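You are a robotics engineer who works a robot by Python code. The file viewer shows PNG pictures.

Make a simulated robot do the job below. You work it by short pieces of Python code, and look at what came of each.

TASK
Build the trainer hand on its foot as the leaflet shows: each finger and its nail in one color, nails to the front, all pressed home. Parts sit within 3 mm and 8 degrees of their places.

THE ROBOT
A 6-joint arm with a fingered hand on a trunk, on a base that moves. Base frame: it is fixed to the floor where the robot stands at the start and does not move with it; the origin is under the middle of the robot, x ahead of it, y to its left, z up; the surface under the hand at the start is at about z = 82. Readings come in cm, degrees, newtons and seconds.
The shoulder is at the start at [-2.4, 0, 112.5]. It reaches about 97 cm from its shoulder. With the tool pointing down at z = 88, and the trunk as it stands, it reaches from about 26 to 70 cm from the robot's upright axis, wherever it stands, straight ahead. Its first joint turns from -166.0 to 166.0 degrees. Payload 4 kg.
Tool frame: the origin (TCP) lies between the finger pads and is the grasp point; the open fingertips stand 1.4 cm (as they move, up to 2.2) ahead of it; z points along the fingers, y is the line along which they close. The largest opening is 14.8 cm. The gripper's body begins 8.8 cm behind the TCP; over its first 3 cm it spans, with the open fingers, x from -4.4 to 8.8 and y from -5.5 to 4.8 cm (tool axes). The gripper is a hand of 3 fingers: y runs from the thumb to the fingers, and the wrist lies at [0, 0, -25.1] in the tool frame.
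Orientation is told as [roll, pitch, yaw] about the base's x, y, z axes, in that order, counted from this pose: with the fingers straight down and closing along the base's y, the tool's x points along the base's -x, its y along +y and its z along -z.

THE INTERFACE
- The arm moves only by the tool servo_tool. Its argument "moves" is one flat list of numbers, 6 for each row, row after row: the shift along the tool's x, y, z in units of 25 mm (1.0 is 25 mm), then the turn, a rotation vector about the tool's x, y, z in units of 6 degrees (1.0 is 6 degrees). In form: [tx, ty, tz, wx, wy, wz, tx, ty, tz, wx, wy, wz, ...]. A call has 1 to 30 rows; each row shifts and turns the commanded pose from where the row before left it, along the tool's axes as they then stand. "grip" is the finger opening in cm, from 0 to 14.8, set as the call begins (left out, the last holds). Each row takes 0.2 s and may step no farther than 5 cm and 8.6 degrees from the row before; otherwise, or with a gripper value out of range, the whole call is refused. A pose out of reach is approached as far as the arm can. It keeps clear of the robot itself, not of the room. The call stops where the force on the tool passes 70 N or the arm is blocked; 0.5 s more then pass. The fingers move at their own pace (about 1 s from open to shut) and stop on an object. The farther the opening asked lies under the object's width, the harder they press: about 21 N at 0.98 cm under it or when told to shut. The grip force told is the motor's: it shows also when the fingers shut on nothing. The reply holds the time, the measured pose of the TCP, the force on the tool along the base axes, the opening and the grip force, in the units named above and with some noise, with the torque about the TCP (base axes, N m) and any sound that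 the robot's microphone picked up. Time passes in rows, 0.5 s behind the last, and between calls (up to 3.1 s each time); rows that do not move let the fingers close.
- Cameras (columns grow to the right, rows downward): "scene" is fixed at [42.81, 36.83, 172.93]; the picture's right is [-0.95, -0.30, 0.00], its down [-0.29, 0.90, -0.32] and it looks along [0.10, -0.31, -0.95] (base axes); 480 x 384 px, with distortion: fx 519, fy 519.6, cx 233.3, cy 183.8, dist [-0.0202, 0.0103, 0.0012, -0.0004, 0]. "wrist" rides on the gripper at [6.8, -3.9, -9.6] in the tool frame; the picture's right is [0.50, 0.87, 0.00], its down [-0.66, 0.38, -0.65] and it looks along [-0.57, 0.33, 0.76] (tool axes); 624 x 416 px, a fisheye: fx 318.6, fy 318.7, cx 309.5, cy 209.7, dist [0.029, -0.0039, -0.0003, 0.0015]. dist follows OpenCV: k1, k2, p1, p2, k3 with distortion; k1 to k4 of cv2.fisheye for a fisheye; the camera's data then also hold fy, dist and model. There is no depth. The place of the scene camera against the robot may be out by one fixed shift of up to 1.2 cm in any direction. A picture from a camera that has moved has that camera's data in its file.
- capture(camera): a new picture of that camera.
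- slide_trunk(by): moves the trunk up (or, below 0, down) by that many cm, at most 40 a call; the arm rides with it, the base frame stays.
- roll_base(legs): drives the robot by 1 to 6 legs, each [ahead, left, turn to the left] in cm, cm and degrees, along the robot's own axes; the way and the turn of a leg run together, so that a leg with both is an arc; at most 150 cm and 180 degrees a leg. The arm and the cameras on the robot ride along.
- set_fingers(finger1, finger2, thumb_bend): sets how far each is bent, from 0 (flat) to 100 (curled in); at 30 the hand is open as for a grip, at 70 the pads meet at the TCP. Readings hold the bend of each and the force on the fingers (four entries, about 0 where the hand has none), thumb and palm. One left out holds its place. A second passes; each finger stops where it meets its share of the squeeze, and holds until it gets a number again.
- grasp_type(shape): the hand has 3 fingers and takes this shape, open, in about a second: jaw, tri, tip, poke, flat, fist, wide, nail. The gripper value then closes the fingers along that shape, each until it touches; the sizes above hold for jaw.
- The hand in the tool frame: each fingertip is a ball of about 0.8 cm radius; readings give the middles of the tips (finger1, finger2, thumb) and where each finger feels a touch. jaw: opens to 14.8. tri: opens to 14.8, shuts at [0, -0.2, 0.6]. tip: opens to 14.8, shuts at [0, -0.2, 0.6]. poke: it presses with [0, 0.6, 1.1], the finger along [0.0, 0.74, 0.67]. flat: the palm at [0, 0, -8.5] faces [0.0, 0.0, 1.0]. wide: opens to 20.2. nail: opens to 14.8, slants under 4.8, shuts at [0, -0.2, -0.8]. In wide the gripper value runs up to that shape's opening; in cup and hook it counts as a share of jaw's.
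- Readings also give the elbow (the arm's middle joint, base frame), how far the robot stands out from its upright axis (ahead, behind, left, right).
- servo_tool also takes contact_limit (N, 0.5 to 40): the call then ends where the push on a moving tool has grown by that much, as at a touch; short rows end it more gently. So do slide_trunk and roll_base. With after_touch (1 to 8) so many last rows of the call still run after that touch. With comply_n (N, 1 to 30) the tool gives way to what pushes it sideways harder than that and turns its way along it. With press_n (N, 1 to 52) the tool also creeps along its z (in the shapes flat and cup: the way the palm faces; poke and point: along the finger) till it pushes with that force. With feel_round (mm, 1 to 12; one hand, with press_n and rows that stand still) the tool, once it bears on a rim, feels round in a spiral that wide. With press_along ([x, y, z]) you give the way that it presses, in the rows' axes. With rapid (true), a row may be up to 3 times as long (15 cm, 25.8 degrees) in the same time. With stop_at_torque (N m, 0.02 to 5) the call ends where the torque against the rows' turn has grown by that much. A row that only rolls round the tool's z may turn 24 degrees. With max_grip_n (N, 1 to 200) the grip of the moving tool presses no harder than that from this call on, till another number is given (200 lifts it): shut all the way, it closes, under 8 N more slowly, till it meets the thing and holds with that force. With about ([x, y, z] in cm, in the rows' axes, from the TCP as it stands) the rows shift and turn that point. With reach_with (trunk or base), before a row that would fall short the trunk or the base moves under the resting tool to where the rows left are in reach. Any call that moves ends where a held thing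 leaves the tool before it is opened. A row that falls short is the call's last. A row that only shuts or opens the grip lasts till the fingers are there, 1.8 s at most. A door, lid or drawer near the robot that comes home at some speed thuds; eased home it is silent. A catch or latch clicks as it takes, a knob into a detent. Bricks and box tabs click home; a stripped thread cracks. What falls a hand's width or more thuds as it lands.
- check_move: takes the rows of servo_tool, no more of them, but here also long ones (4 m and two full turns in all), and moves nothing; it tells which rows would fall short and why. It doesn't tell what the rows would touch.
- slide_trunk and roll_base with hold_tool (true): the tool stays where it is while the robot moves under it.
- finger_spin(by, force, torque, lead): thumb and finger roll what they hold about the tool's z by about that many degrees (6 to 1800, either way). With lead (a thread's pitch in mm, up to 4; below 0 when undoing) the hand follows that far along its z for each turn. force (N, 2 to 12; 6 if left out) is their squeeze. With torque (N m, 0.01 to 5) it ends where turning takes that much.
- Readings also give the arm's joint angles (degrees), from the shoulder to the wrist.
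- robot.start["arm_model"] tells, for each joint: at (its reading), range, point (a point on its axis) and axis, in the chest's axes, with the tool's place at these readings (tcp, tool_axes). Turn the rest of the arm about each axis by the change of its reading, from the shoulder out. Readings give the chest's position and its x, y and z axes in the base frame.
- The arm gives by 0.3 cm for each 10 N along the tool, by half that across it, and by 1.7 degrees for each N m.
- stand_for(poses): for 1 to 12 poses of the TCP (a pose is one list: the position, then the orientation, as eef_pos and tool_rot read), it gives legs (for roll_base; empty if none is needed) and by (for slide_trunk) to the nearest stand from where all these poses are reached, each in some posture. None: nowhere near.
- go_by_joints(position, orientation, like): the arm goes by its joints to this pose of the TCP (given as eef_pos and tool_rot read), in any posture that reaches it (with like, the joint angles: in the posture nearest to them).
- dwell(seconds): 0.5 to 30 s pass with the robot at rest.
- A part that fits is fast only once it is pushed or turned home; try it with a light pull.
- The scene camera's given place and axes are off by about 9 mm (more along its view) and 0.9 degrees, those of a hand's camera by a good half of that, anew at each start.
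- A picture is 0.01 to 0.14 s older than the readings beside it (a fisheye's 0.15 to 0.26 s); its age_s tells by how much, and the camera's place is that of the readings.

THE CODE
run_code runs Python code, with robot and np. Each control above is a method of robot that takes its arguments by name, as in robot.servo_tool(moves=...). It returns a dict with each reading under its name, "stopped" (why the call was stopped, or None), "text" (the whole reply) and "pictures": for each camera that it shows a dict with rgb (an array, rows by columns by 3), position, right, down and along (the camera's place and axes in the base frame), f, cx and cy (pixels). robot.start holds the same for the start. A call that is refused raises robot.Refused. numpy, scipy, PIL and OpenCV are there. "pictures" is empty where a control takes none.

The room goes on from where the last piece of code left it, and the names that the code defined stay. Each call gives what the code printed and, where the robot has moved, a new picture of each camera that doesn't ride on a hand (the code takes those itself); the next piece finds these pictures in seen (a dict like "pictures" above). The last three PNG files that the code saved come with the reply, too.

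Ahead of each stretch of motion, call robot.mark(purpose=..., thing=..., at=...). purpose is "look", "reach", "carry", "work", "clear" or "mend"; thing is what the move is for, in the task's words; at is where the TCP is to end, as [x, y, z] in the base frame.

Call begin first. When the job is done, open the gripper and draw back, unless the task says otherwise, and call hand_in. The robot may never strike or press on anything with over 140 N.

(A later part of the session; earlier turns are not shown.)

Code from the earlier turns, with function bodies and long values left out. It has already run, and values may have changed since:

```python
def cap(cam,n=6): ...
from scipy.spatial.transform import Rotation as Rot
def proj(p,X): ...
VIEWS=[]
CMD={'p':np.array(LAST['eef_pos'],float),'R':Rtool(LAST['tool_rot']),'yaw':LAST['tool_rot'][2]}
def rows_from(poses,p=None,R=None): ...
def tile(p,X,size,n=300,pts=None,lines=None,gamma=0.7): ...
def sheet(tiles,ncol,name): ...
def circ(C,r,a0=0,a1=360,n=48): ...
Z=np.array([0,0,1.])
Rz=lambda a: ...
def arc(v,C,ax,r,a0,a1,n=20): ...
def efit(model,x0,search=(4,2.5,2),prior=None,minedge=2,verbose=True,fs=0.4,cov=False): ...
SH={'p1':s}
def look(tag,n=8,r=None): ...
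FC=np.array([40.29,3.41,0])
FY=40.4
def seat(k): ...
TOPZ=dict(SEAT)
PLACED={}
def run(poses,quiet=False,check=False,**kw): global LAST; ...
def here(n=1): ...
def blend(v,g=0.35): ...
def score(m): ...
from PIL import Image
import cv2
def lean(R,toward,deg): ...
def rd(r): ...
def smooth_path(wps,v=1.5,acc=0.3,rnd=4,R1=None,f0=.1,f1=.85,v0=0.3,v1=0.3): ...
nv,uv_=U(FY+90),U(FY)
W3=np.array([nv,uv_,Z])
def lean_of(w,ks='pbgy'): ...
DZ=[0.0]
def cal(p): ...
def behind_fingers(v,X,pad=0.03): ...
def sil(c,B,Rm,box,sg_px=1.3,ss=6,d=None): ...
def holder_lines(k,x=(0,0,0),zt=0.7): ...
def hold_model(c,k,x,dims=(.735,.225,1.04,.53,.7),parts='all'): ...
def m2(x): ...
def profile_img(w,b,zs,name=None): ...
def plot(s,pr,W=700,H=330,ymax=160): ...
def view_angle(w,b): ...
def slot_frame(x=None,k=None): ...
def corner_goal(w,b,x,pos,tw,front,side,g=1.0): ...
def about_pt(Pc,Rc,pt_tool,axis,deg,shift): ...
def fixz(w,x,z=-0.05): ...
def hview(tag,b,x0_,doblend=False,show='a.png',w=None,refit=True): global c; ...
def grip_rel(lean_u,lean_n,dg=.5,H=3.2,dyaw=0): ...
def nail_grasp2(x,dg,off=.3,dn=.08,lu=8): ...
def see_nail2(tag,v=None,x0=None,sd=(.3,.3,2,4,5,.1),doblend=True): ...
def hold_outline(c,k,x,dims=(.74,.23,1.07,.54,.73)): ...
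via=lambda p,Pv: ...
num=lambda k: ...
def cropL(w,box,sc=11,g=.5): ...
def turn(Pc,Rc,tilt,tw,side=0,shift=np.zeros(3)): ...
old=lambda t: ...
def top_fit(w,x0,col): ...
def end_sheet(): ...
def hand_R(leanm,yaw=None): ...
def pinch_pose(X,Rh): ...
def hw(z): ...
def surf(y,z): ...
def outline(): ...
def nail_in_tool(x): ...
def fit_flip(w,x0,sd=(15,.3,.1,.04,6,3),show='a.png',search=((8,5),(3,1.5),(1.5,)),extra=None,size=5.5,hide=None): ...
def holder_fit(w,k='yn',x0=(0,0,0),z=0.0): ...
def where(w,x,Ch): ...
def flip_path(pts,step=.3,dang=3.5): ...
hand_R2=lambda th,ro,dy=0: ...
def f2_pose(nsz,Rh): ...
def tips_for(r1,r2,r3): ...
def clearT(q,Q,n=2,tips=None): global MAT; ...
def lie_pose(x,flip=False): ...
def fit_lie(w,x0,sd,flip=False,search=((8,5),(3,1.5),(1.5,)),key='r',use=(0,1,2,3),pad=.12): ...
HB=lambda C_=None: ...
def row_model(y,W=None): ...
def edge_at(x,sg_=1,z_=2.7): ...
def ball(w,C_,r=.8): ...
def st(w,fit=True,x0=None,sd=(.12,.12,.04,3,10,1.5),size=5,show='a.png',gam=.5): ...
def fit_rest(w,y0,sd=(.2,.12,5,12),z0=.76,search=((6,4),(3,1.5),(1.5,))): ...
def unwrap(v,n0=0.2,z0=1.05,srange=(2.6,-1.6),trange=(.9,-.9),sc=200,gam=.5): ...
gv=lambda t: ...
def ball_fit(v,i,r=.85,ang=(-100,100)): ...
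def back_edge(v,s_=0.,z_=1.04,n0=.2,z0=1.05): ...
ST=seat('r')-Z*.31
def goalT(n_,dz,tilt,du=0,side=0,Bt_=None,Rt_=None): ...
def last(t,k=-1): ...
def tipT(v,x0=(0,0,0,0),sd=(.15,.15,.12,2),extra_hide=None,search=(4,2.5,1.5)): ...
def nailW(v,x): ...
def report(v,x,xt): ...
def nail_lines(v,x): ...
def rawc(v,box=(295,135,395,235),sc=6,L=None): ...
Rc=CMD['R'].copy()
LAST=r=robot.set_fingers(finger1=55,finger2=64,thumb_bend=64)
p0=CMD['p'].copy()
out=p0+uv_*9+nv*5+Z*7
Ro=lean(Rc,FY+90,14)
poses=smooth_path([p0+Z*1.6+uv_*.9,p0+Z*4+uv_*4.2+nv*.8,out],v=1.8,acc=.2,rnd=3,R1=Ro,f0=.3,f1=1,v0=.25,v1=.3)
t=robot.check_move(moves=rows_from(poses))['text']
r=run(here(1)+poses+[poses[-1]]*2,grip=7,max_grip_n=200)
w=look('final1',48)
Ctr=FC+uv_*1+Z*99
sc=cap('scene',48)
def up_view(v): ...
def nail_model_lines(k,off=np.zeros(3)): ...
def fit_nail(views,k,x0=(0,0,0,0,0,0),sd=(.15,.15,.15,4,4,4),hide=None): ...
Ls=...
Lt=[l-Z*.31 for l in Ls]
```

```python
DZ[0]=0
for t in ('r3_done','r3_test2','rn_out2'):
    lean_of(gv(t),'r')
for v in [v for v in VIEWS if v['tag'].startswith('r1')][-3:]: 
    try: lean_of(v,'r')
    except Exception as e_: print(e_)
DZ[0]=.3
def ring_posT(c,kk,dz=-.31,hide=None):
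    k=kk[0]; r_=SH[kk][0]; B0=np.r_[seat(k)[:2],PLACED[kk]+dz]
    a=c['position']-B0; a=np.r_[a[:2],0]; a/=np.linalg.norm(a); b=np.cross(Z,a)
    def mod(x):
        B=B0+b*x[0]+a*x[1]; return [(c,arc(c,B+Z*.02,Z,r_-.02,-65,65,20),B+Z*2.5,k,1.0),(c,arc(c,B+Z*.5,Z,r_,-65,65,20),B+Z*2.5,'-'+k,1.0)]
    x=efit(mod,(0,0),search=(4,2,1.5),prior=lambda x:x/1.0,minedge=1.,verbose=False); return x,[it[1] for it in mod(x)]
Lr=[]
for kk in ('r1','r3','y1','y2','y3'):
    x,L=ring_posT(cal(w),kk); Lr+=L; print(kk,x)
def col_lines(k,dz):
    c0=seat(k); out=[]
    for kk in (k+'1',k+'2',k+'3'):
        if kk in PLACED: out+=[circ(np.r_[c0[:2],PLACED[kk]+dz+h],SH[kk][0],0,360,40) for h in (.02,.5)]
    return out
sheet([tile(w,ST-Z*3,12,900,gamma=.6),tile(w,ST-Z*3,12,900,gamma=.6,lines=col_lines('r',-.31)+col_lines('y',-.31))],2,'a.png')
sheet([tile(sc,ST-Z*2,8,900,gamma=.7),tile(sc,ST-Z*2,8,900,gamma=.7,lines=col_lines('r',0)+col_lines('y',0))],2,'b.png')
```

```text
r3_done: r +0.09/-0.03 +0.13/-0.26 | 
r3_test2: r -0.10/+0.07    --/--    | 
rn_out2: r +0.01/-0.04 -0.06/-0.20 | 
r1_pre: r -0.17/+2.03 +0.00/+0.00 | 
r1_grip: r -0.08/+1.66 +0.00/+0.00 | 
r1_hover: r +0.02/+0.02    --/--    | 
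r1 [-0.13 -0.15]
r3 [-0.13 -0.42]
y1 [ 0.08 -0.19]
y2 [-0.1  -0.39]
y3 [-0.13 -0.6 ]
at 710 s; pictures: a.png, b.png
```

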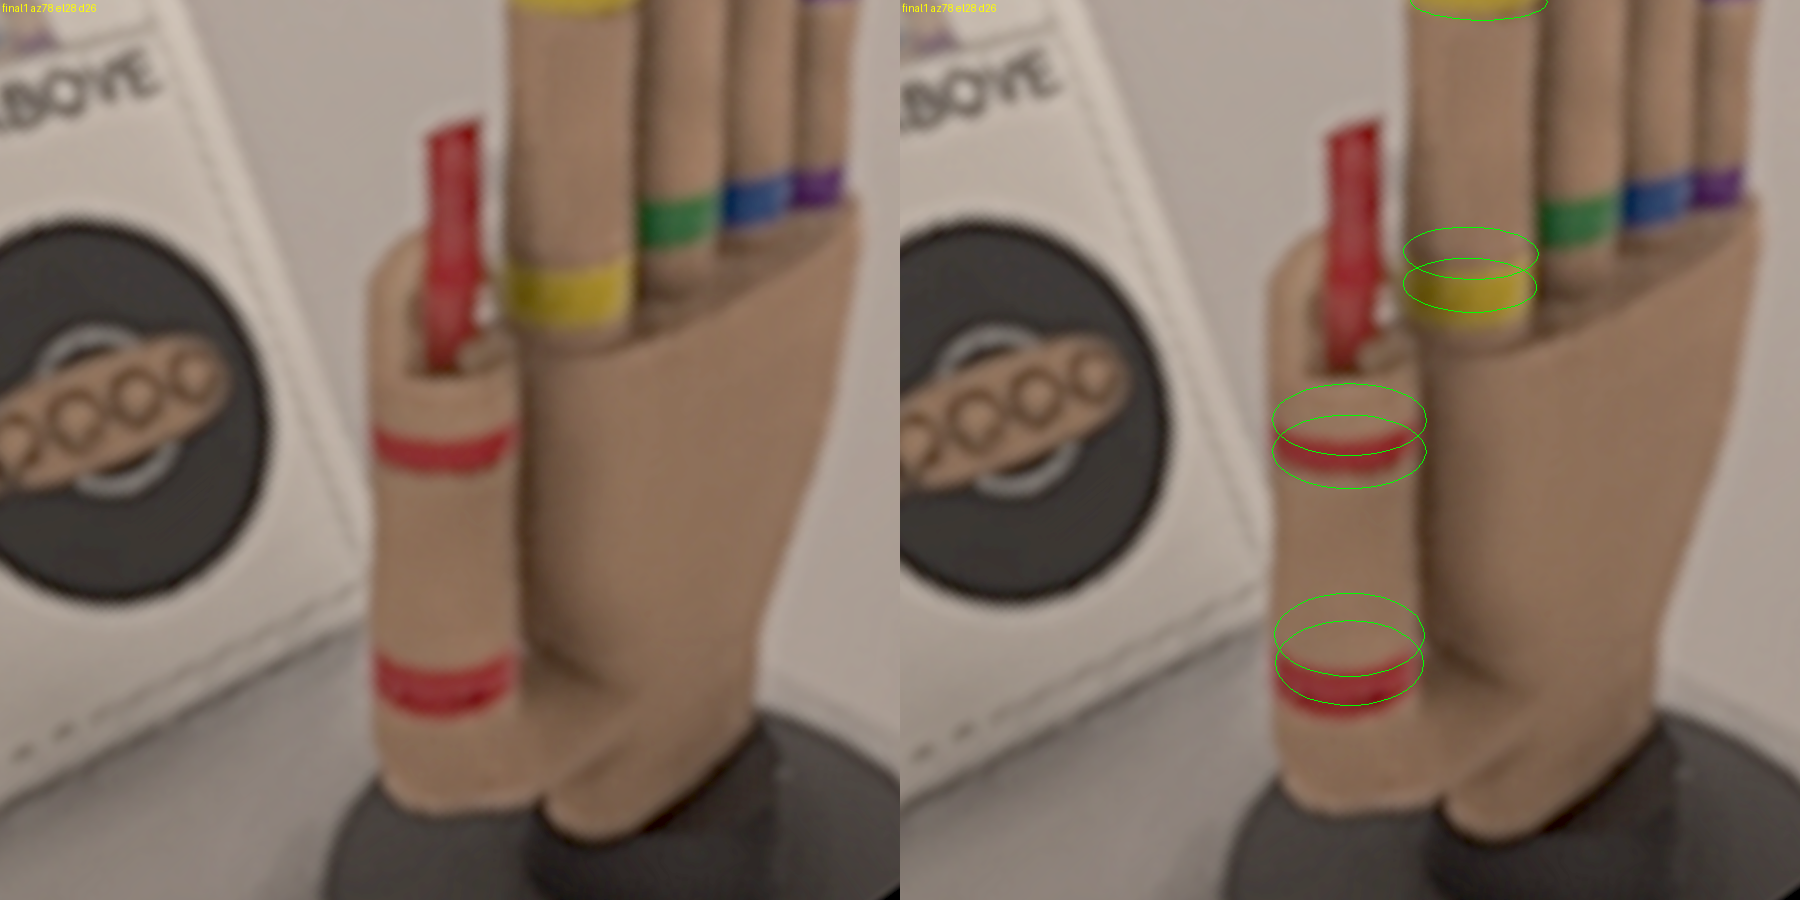

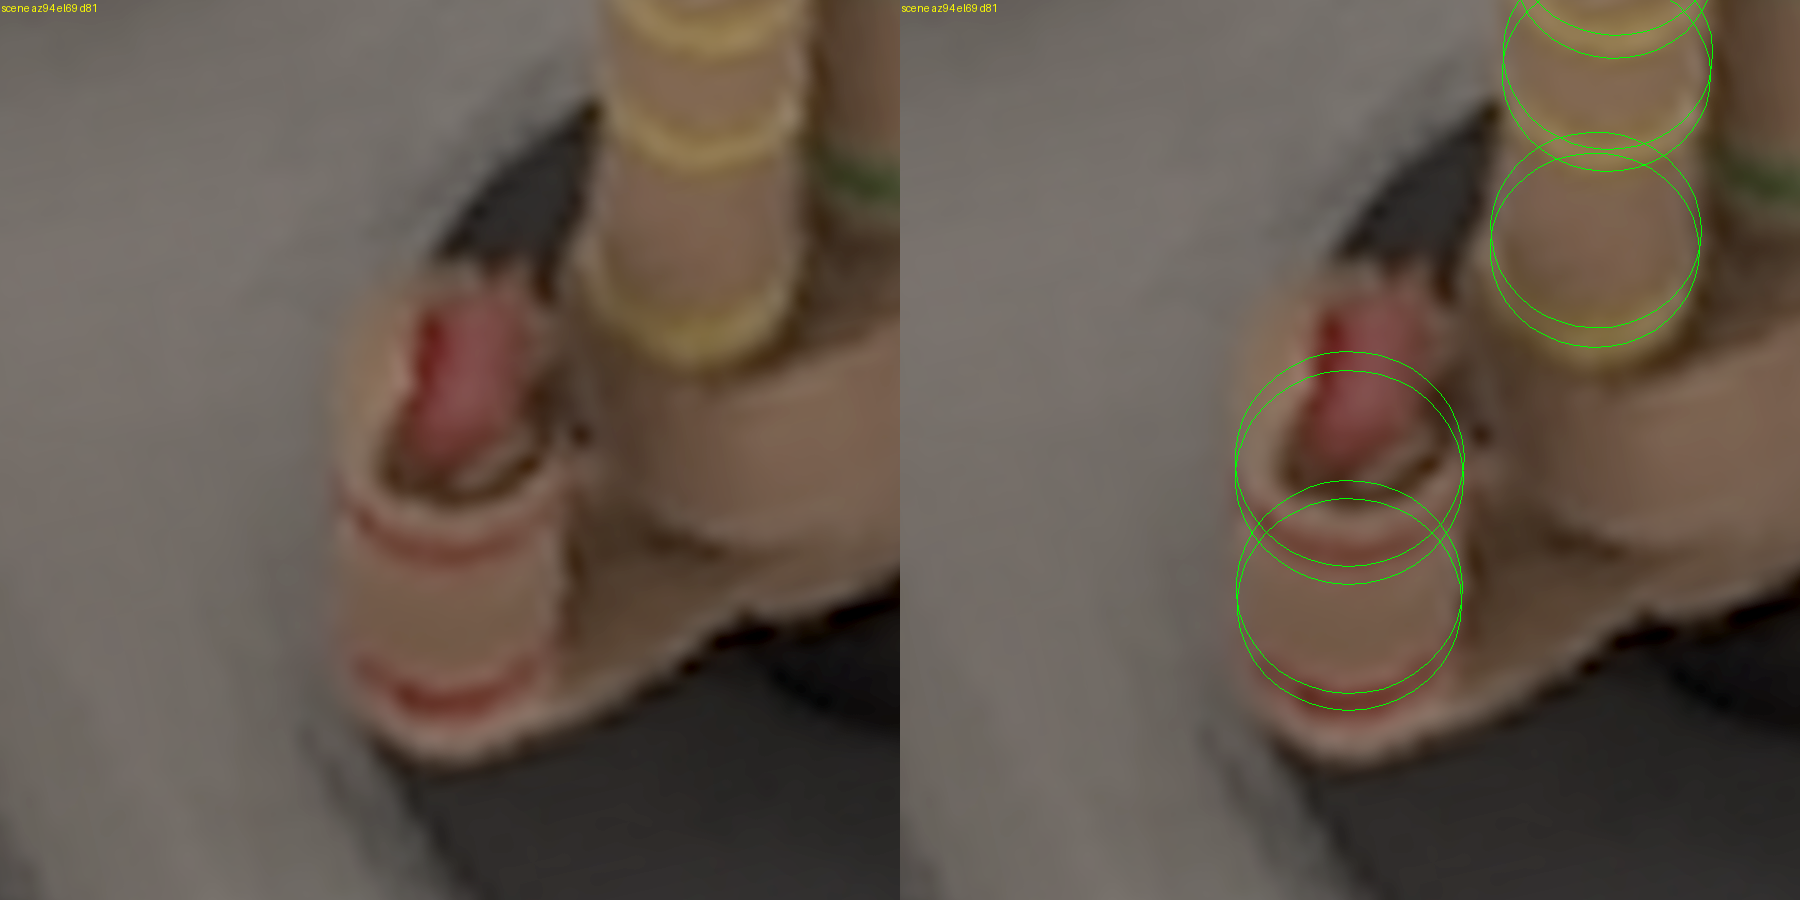

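```python
DZ[0]=0
i0=[i for i,v in enumerate(VIEWS) if v['tag']=='r3_done'][0]
cands=[]
for i,v in enumerate(VIEWS[i0:],i0):
    if v.get('model')!='fisheye': continue
    c=cal(v); Xs=np.array([seat('r')-Z*6.2,seat('r')-Z*2.8,seat('r')]); uv=proj(c,Xs); d=c['position']-Xs[1]
    if (uv[:,0]<8).any() or (uv[:,0]>616).any() or (uv[:,1]<8).any() or (uv[:,1]>408).any(): continue
    if ((Xs-c['position'])@c['along']<0).any(): continue
    az=np.degrees(np.arctan2(d[1],d[0])); el=np.degrees(np.arcsin(d[2]/np.linalg.norm(d)))
    try: hid=behind_fingers(v,np.linspace(Xs[0],Xs[2],8),.5).mean()
    except Exception: hid=-1
    if not 70<az<112: cands.append((i,v['tag'],round(az),round(el),round(np.linalg.norm(d)),hid))
print(cands)
```

```text
[(104, 'g3_hover', 138, 71, 22, np.float64(0.0)), (105, 'g3_in', 139, 68, 21, np.float64(0.0)), (106, 'g3_pull', 139, 68, 21, np.float64(0.0)), (107, 'g3_done', 138, 72, 24, np.float64(0.0)), (108, 'b3_test', -172, 55, 23, np.float64(0.0)), (109, 'b3_hard', -172, 54, 22, np.float64(0.0)), (110, 'b3_hard2', -172, 55, 23, np.float64(0.0)), (111, 'b3_t0', -172, 55, 23, np.float64(0.0)), (112, 'b3_t1', -172, 55, 23, np.float64(0.0)), (113, 'b3_done2', -173, 60, 27, np.float64(0.0)), (114, 'b3_tw0', -174, 55, 23, np.float64(0.0)), (115, 'b3_tw1', -171, 54, 23, np.float64(0.0)), (116, 'b3_done3', -170, 60, 27, np.float64(0.0)), (121, 'y3_hover', 119, 69, 22, np.float64(0.0)), (122, 'y3_in', 123, 67, 20, np.float64(0.0)), (123, 'y3_pull', 122, 67, 20, np.float64(0.0)), (124, 'y3_in2', 121, 66, 19, np.float64(0.0)), (125, 'y3_pull2', 122, 66, 19, np.float64(0.0)), (126, 'y3_t0', 121, 67, 20, np.float64(0.0)), (127, 'y3_t1', 121, 67, 20, np.float64(0.0)), (128, 'y3_done', 122, 71, 23, np.float64(0.0)), (132, 'p3_hover', -170, 50, 24, np.float64(0.0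)), (133, 'p3_in', -171, 48, 22, np.float64(0.0)), (134, 'p3_free', -166, 47, 23, np.float64(0.75)), (135, 'p3_tw0', -166, 47, 23, np.float64(0.25)), (136, 'p3_tw1', -170, 48, 22, np.float64(0.0)), (137, 'p3_tw2', -173, 50, 22, np.float64(0.0)), (138, 'p3_t0', -172, 49, 22, np.float64(0.0)), (139, 'p3_t1', -172, 49, 22, np.float64(0.0)), (140, 'p3_in2', -172, 48, 22, np.float64(0.0)), (141, 'p3_done', -169, 52, 25, np.float64(0.25)), (142, 'now', -169, 52, 25, np.float64(0.25)), (159, 'gn_hover', 133, 71, 26, np.float64(0.0)), (160, 'gn_in', 133, 71, 25, np.float64(0.0)), (161, 'gn_in2', 133, 70, 24, np.float64(0.0)), (162, 'gn_press', 132, 70, 24, np.float64(0.0)), (163, 'gn_pull', 132, 70, 24, np.float64(0.0)), (164, 'gn_done', 132, 72, 26, np.float64(0.0)), (170, 'yn_hover', 117, 71, 25, np.float64(0.0)), (171, 'yn_in', 117, 72, 24, np.float64(0.0)), (172, 'yn_in2', 118, 71, 23, np.float64(0.0)), (173, 'yn_press', 118, 71, 23, np.float64(0.0)), (174, 'yn_pull', 119, 72, 23, np.float64(0.0)), (175, 'yn_done', 118, 73, 25, np.float64(0.0)), (180, 'bn_hover', -177, 57, 28, np.float64(0.0)), (181, 'bn_in', -175, 56, 26, np.float64(0.0)), (182, 'bn_in2', -175, 56, 26, np.float64(0.0)), (183, 'bn_in3', -176, 55, 26, np.float64(0.0)), (184, 'bn_pull', -175, 56, 26, np.float64(0.0)), (185, 'bn_in4', -180, 55, 26, np.float64(0.0)), (186, 'bn_in5', 180, 54, 25, np.float64(0.0)), (187, 'bn_press', -180, 54, 25, np.float64(0.0)), (188, 'bn_pull', -179, 54, 25, np.float64(0.0)), (189, 'bn_done', -180, 57, 27, np.float64(0.0)), (194, 'pn_hover', -174, 49, 27, np.float64(0.0)), (195, 'pn_in', -174, 48, 25, np.float64(0.0)), (196, 'pn_in2', -173, 46, 25, np.float64(0.0)), (197, 'pn_press', -173, 47, 25, np.float64(0.0)), (198, 'pn_pull', -174, 47, 25, np.float64(0.0)), (199, 'pn_done',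 -173, 51, 27, np.float64(0.0)), (200, 'b_nudge', -177, 48, 25, np.float64(0.0)), (201, 'b_nudged', -176, 48, 26, np.float64(0.0)), (214, 'rn_prop2', 47, 1, 30, np.float64(0.0)), (215, 'rn_prop3', 47, 1, 30, np.float64(0.0)), (216, 'rn_prop4', 47, -1, 30, np.float64(0.0)), (226, 'rn_l1', 47, -2, 30, np.float64(0.0)), (227, 'rn_l2', 47, -2, 30, np.float64(0.0))]
at 710 s; pictures: none, as the robot has not moved
```

```python
T=[]
for i in (201,189,141,214,226,164):
    v=VIEWS[i]; DZ[0]=.3
    c=cal(v); L=col_lines('r',-.31)+[np.linspace(ST-Z*8,ST+Z*1,10)]
    for sgn in (1,-1):
        a=c['position']-ST; b=np.cross(Z,a); b/=np.linalg.norm(b); L.append(np.linspace(ST-Z*7.5+b*1.02*sgn,ST-Z*1.2+b*1.02*sgn,10))
    T.append(tile(v,ST-Z*3.3,9,600,gamma=.55,lines=L))
sheet(T,3,'a.png')
T=[tile(VIEWS[i],ST-Z*3.3,9,600,gamma=.55) for i in (201,189,141,214,226,164)]; sheet(T,3,'b.png')
```

```text
at 710 s; pictures: a.png, b.png
```

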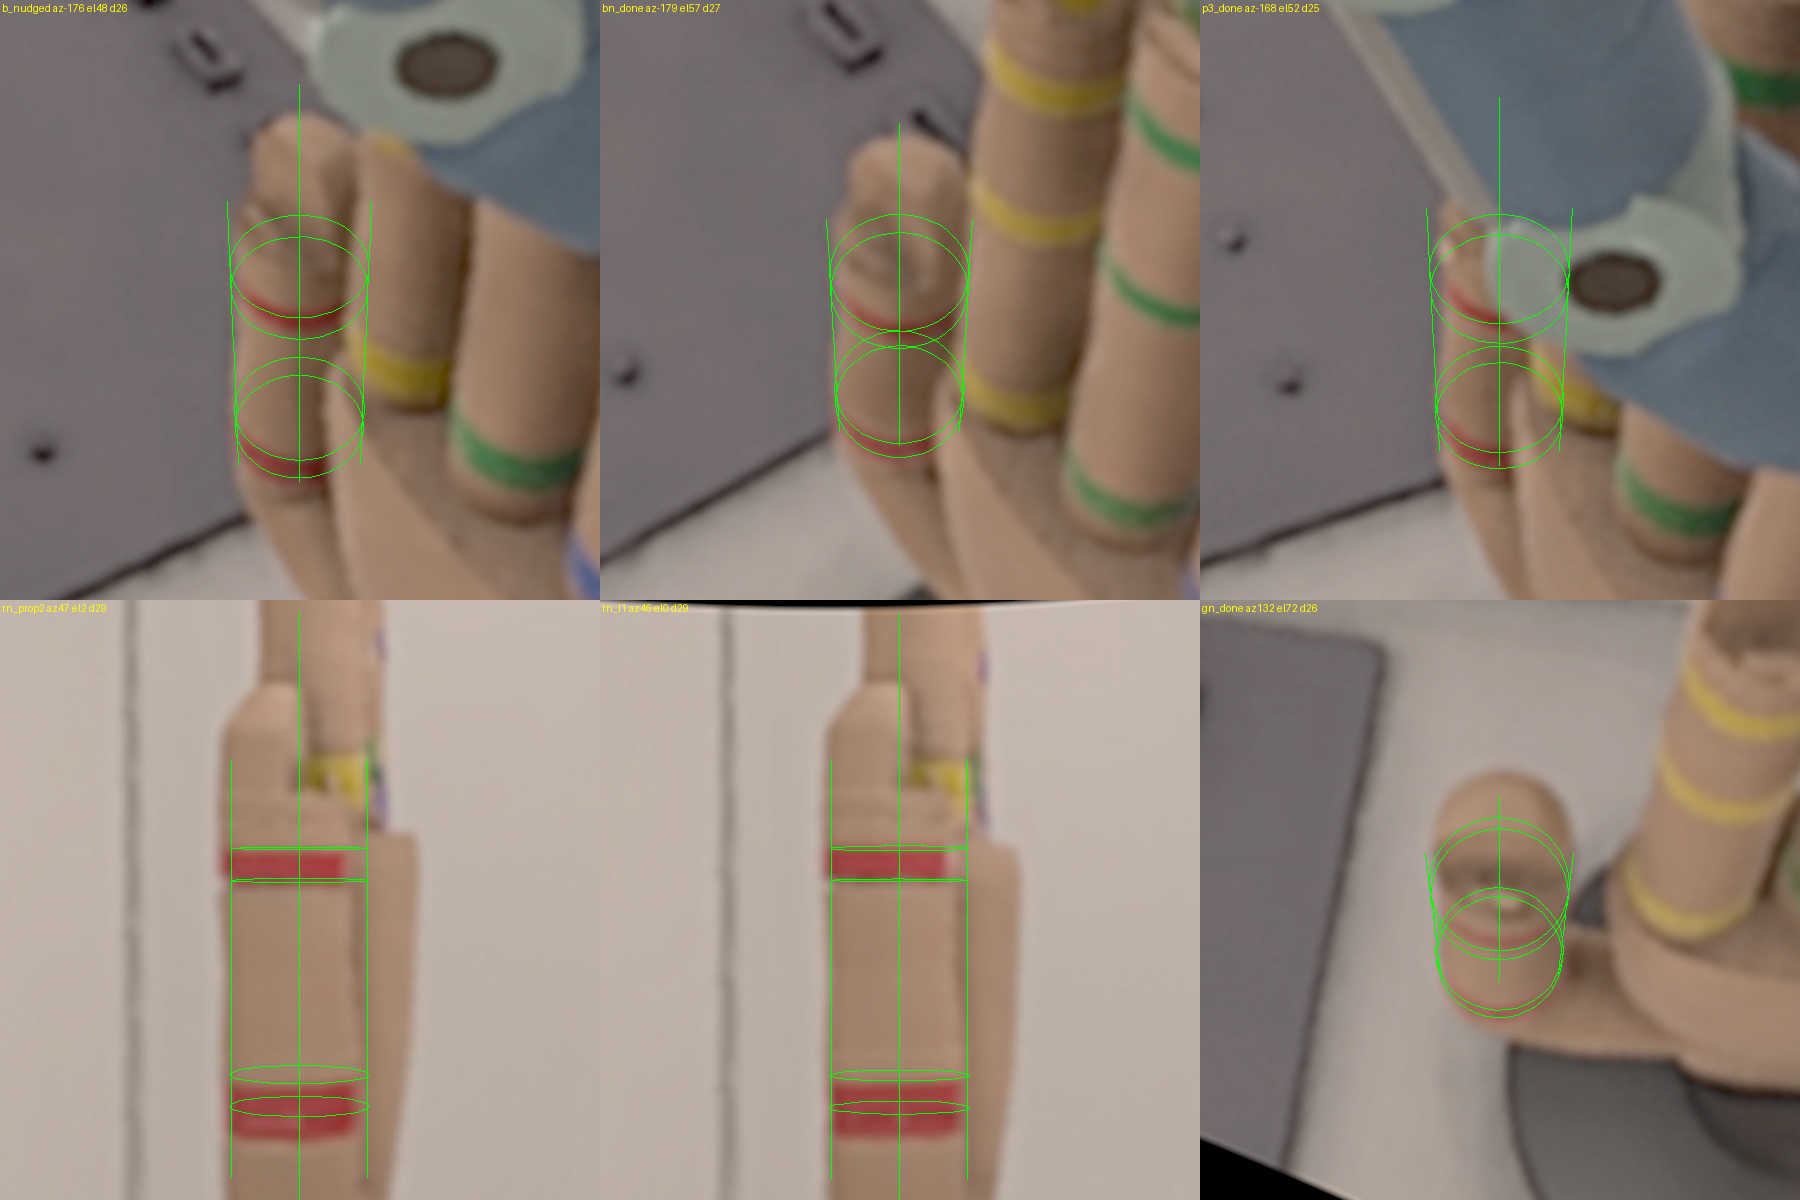

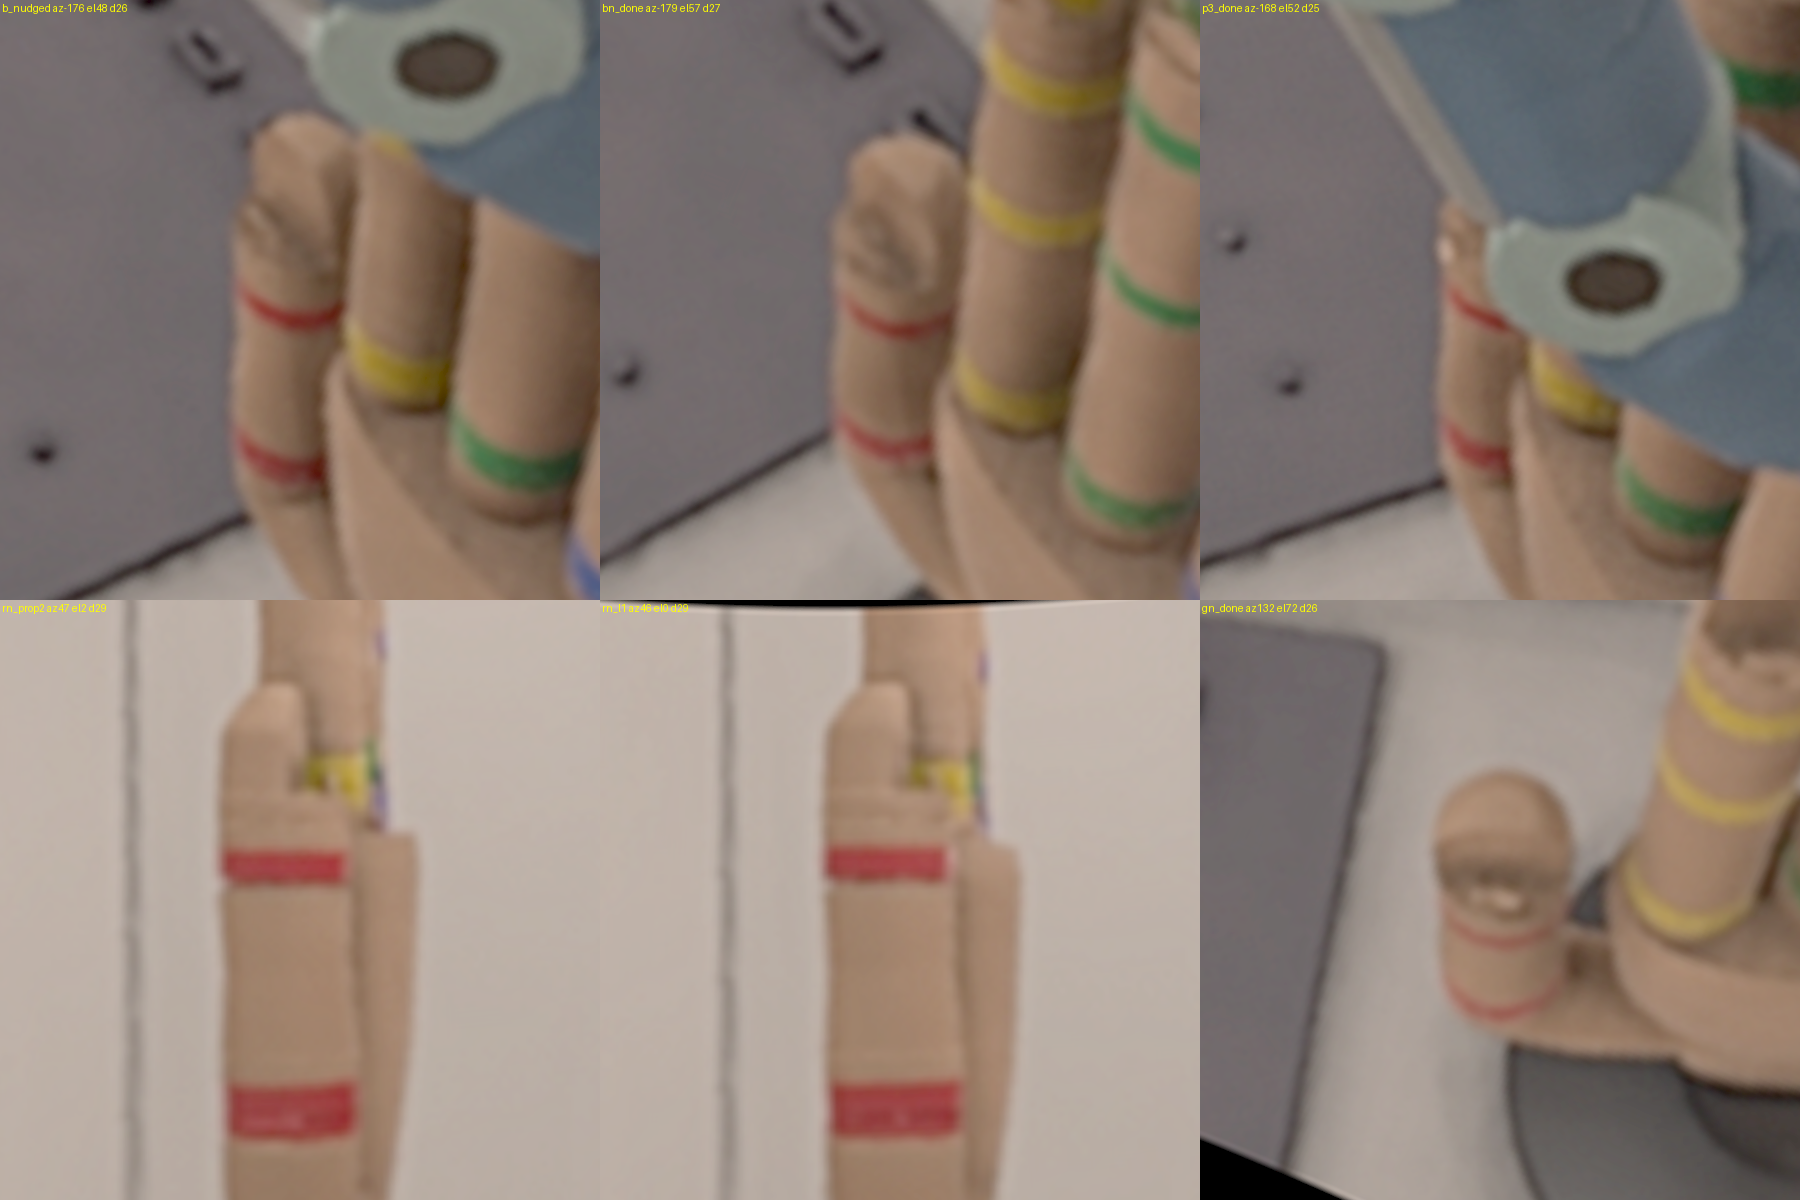

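```python
s0=robot.start['pictures']['scene']['rgb']; s1=sc['rgb']
up=lambda a:np.array(Image.fromarray(np.asarray(a)).resize((900,720),Image.BICUBIC))
sheet([up(s0),up(s1)],2,'a.png')
g0=cv2.cvtColor(np.asarray(s0),cv2.COLOR_RGB2GRAY).astype(np.float32); g1=cv2.cvtColor(s1,cv2.COLOR_RGB2GRAY).astype(np.float32)
for nm,(x0,y0,x1,y1) in dict(leaflet=(40,20,300,170),mat_corner=(60,195,110,235),foot=(295,200,350,230),stool=(0,250,36,330),table=(335,215,385,260)).items():
    a=g0[y0:y1,x0:x1]; b=g1[y0:y1,x0:x1]; Wm=np.eye(2,3,dtype=np.float32)
    try: cc,Wm=cv2.findTransformECC(a,b,Wm,cv2.MOTION_TRANSLATION,(3,100,1e-5),None,3); print(nm,'shift px',Wm[:,2],'match %.2f'%cc)
    except Exception as e_: print(nm,'no match')
Image.fromarray(s1).crop((190,70,370,235)).resize((1080,990),Image.BICUBIC).save('b.png')
print(LAST['text'])
```

```text
leaflet shift px [-0.03 -0.01] match 0.94
mat_corner shift px [0.11 0.32] match 0.90
foot shift px [-0.04  0.1 ] match 1.00
stool shift px [-0.04  0.01] match 1.00
table shift px [ 0.88 -0.95] match 0.73
clock: 709.7
eef_pos: [48.96, 17.71, 105.56]
tool_rot: [-19.2, -46.1, -96.7]
contact_force: [-0.2, 0.6, -0.1]
mean force: [0.23, -0.18, 0.1]
ft_torque: [-0.02, 0.02, -0.01]
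opening: 7.01
grasp_force: 0.0
shape: jaw
bend: [51.0, 51.0, 51.0]
finger forces: [0.1, 0.0, 0.0, 0.0, 0.0, 0.0]
fingertips: [[3.72, 2.06, 0.71], [-3.73, 2.06, 0.54], [0.02, -4.29, 0.61]]
joint angles: [3.6, 16.1, 0.0, 114.8, -45.2, 73.5, 33.4]
elbow: [33.52, 37.17, 145.22]
joints allow a turn about the tool's z of: [140.0, -200.0]
trunk travel left (down, up): [-27.5, 4.2]
robot x, y, heading: [17.76, 39.42, -4.1]
stands out: [48.1, 27.8, 34.3, 26.0]
chest position: [12.14, 39.78, 112.92]
chest axes: [[0.9886, -0.0717, -0.1322], [0.0723, 0.9974, 0.0], [0.1319, -0.0096, 0.9912]]
stops so far: 1
at 710 s; pictures: a.png, b.png
```

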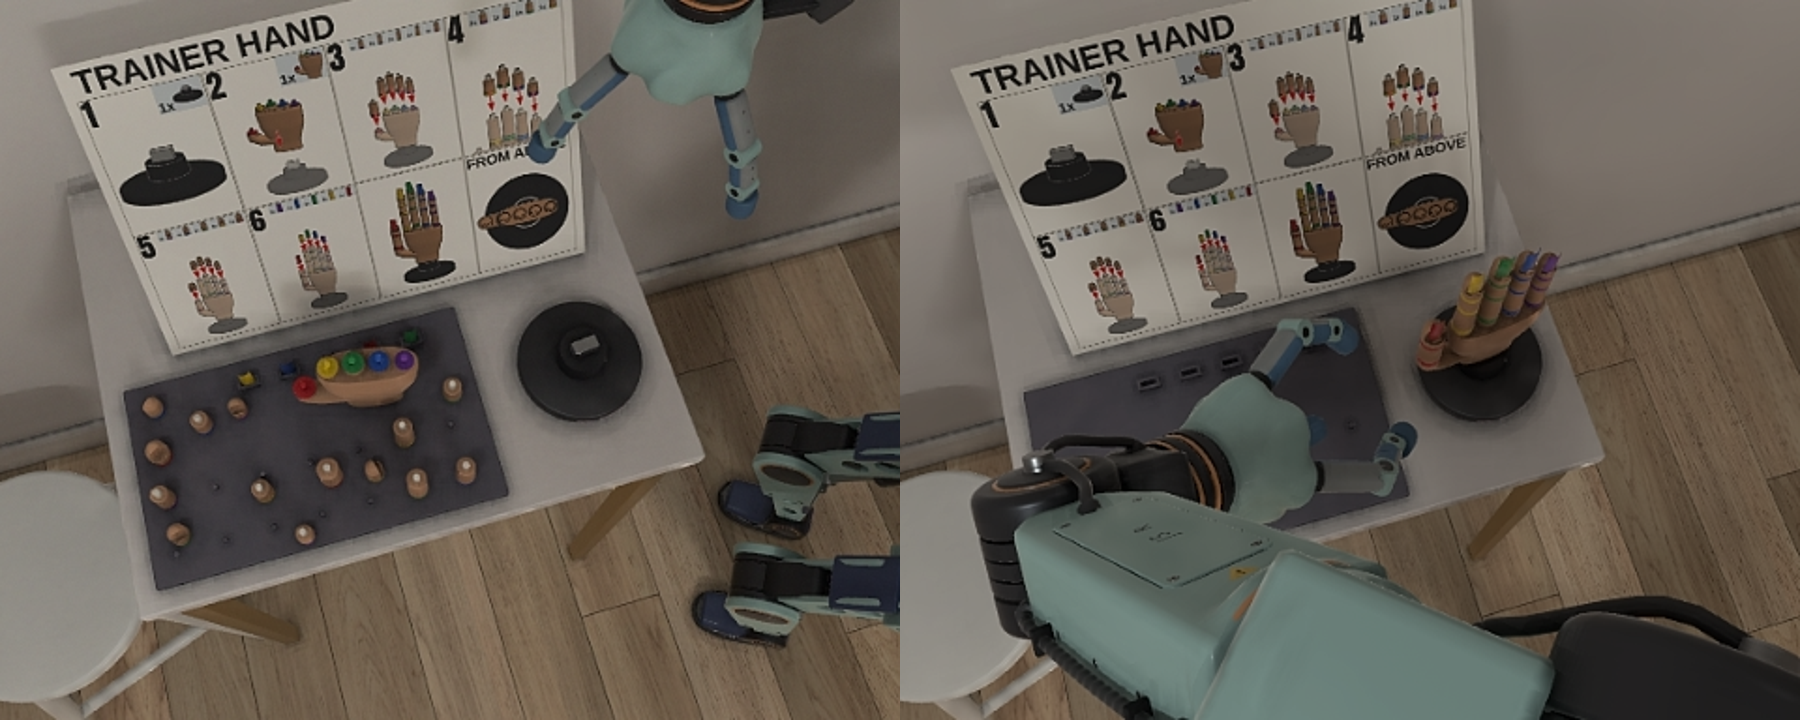

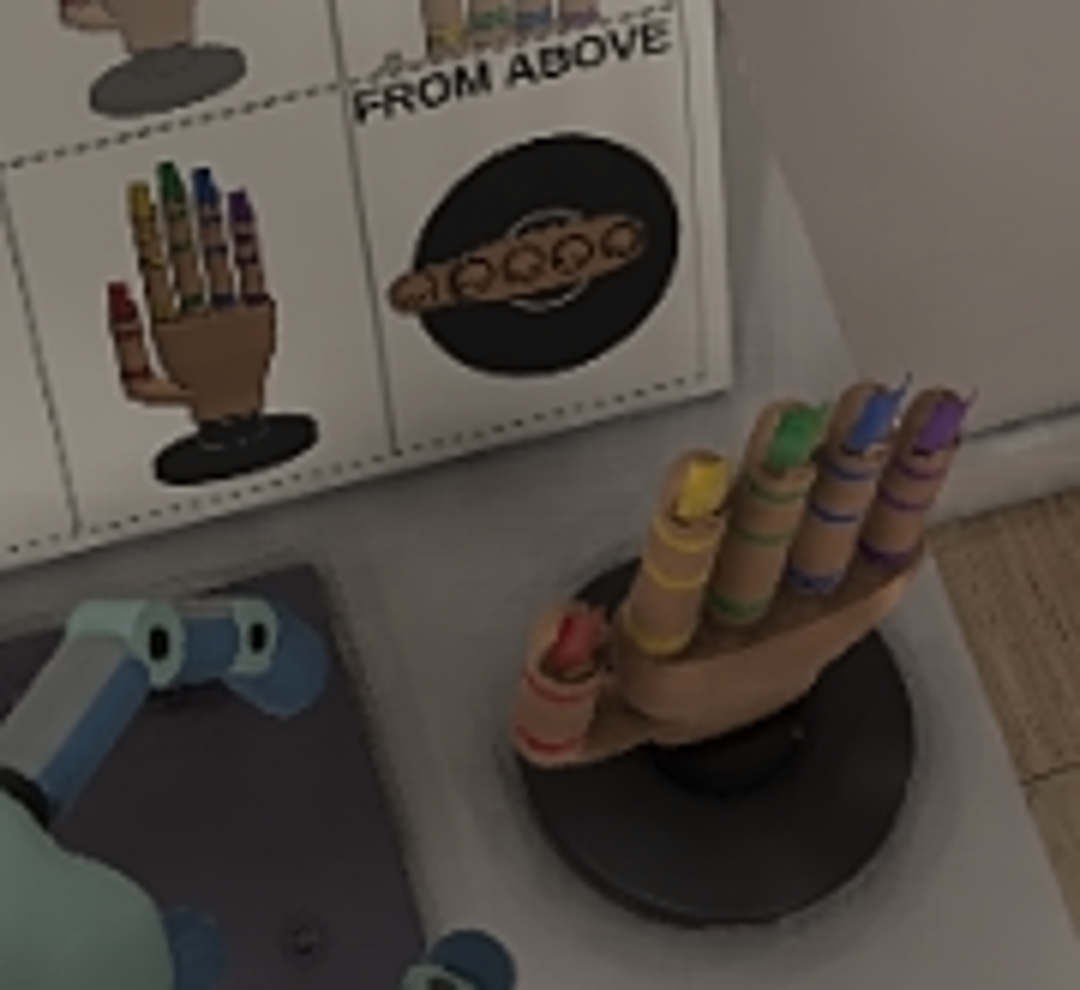

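Request:
hand_in()

```text
Handed in.
```

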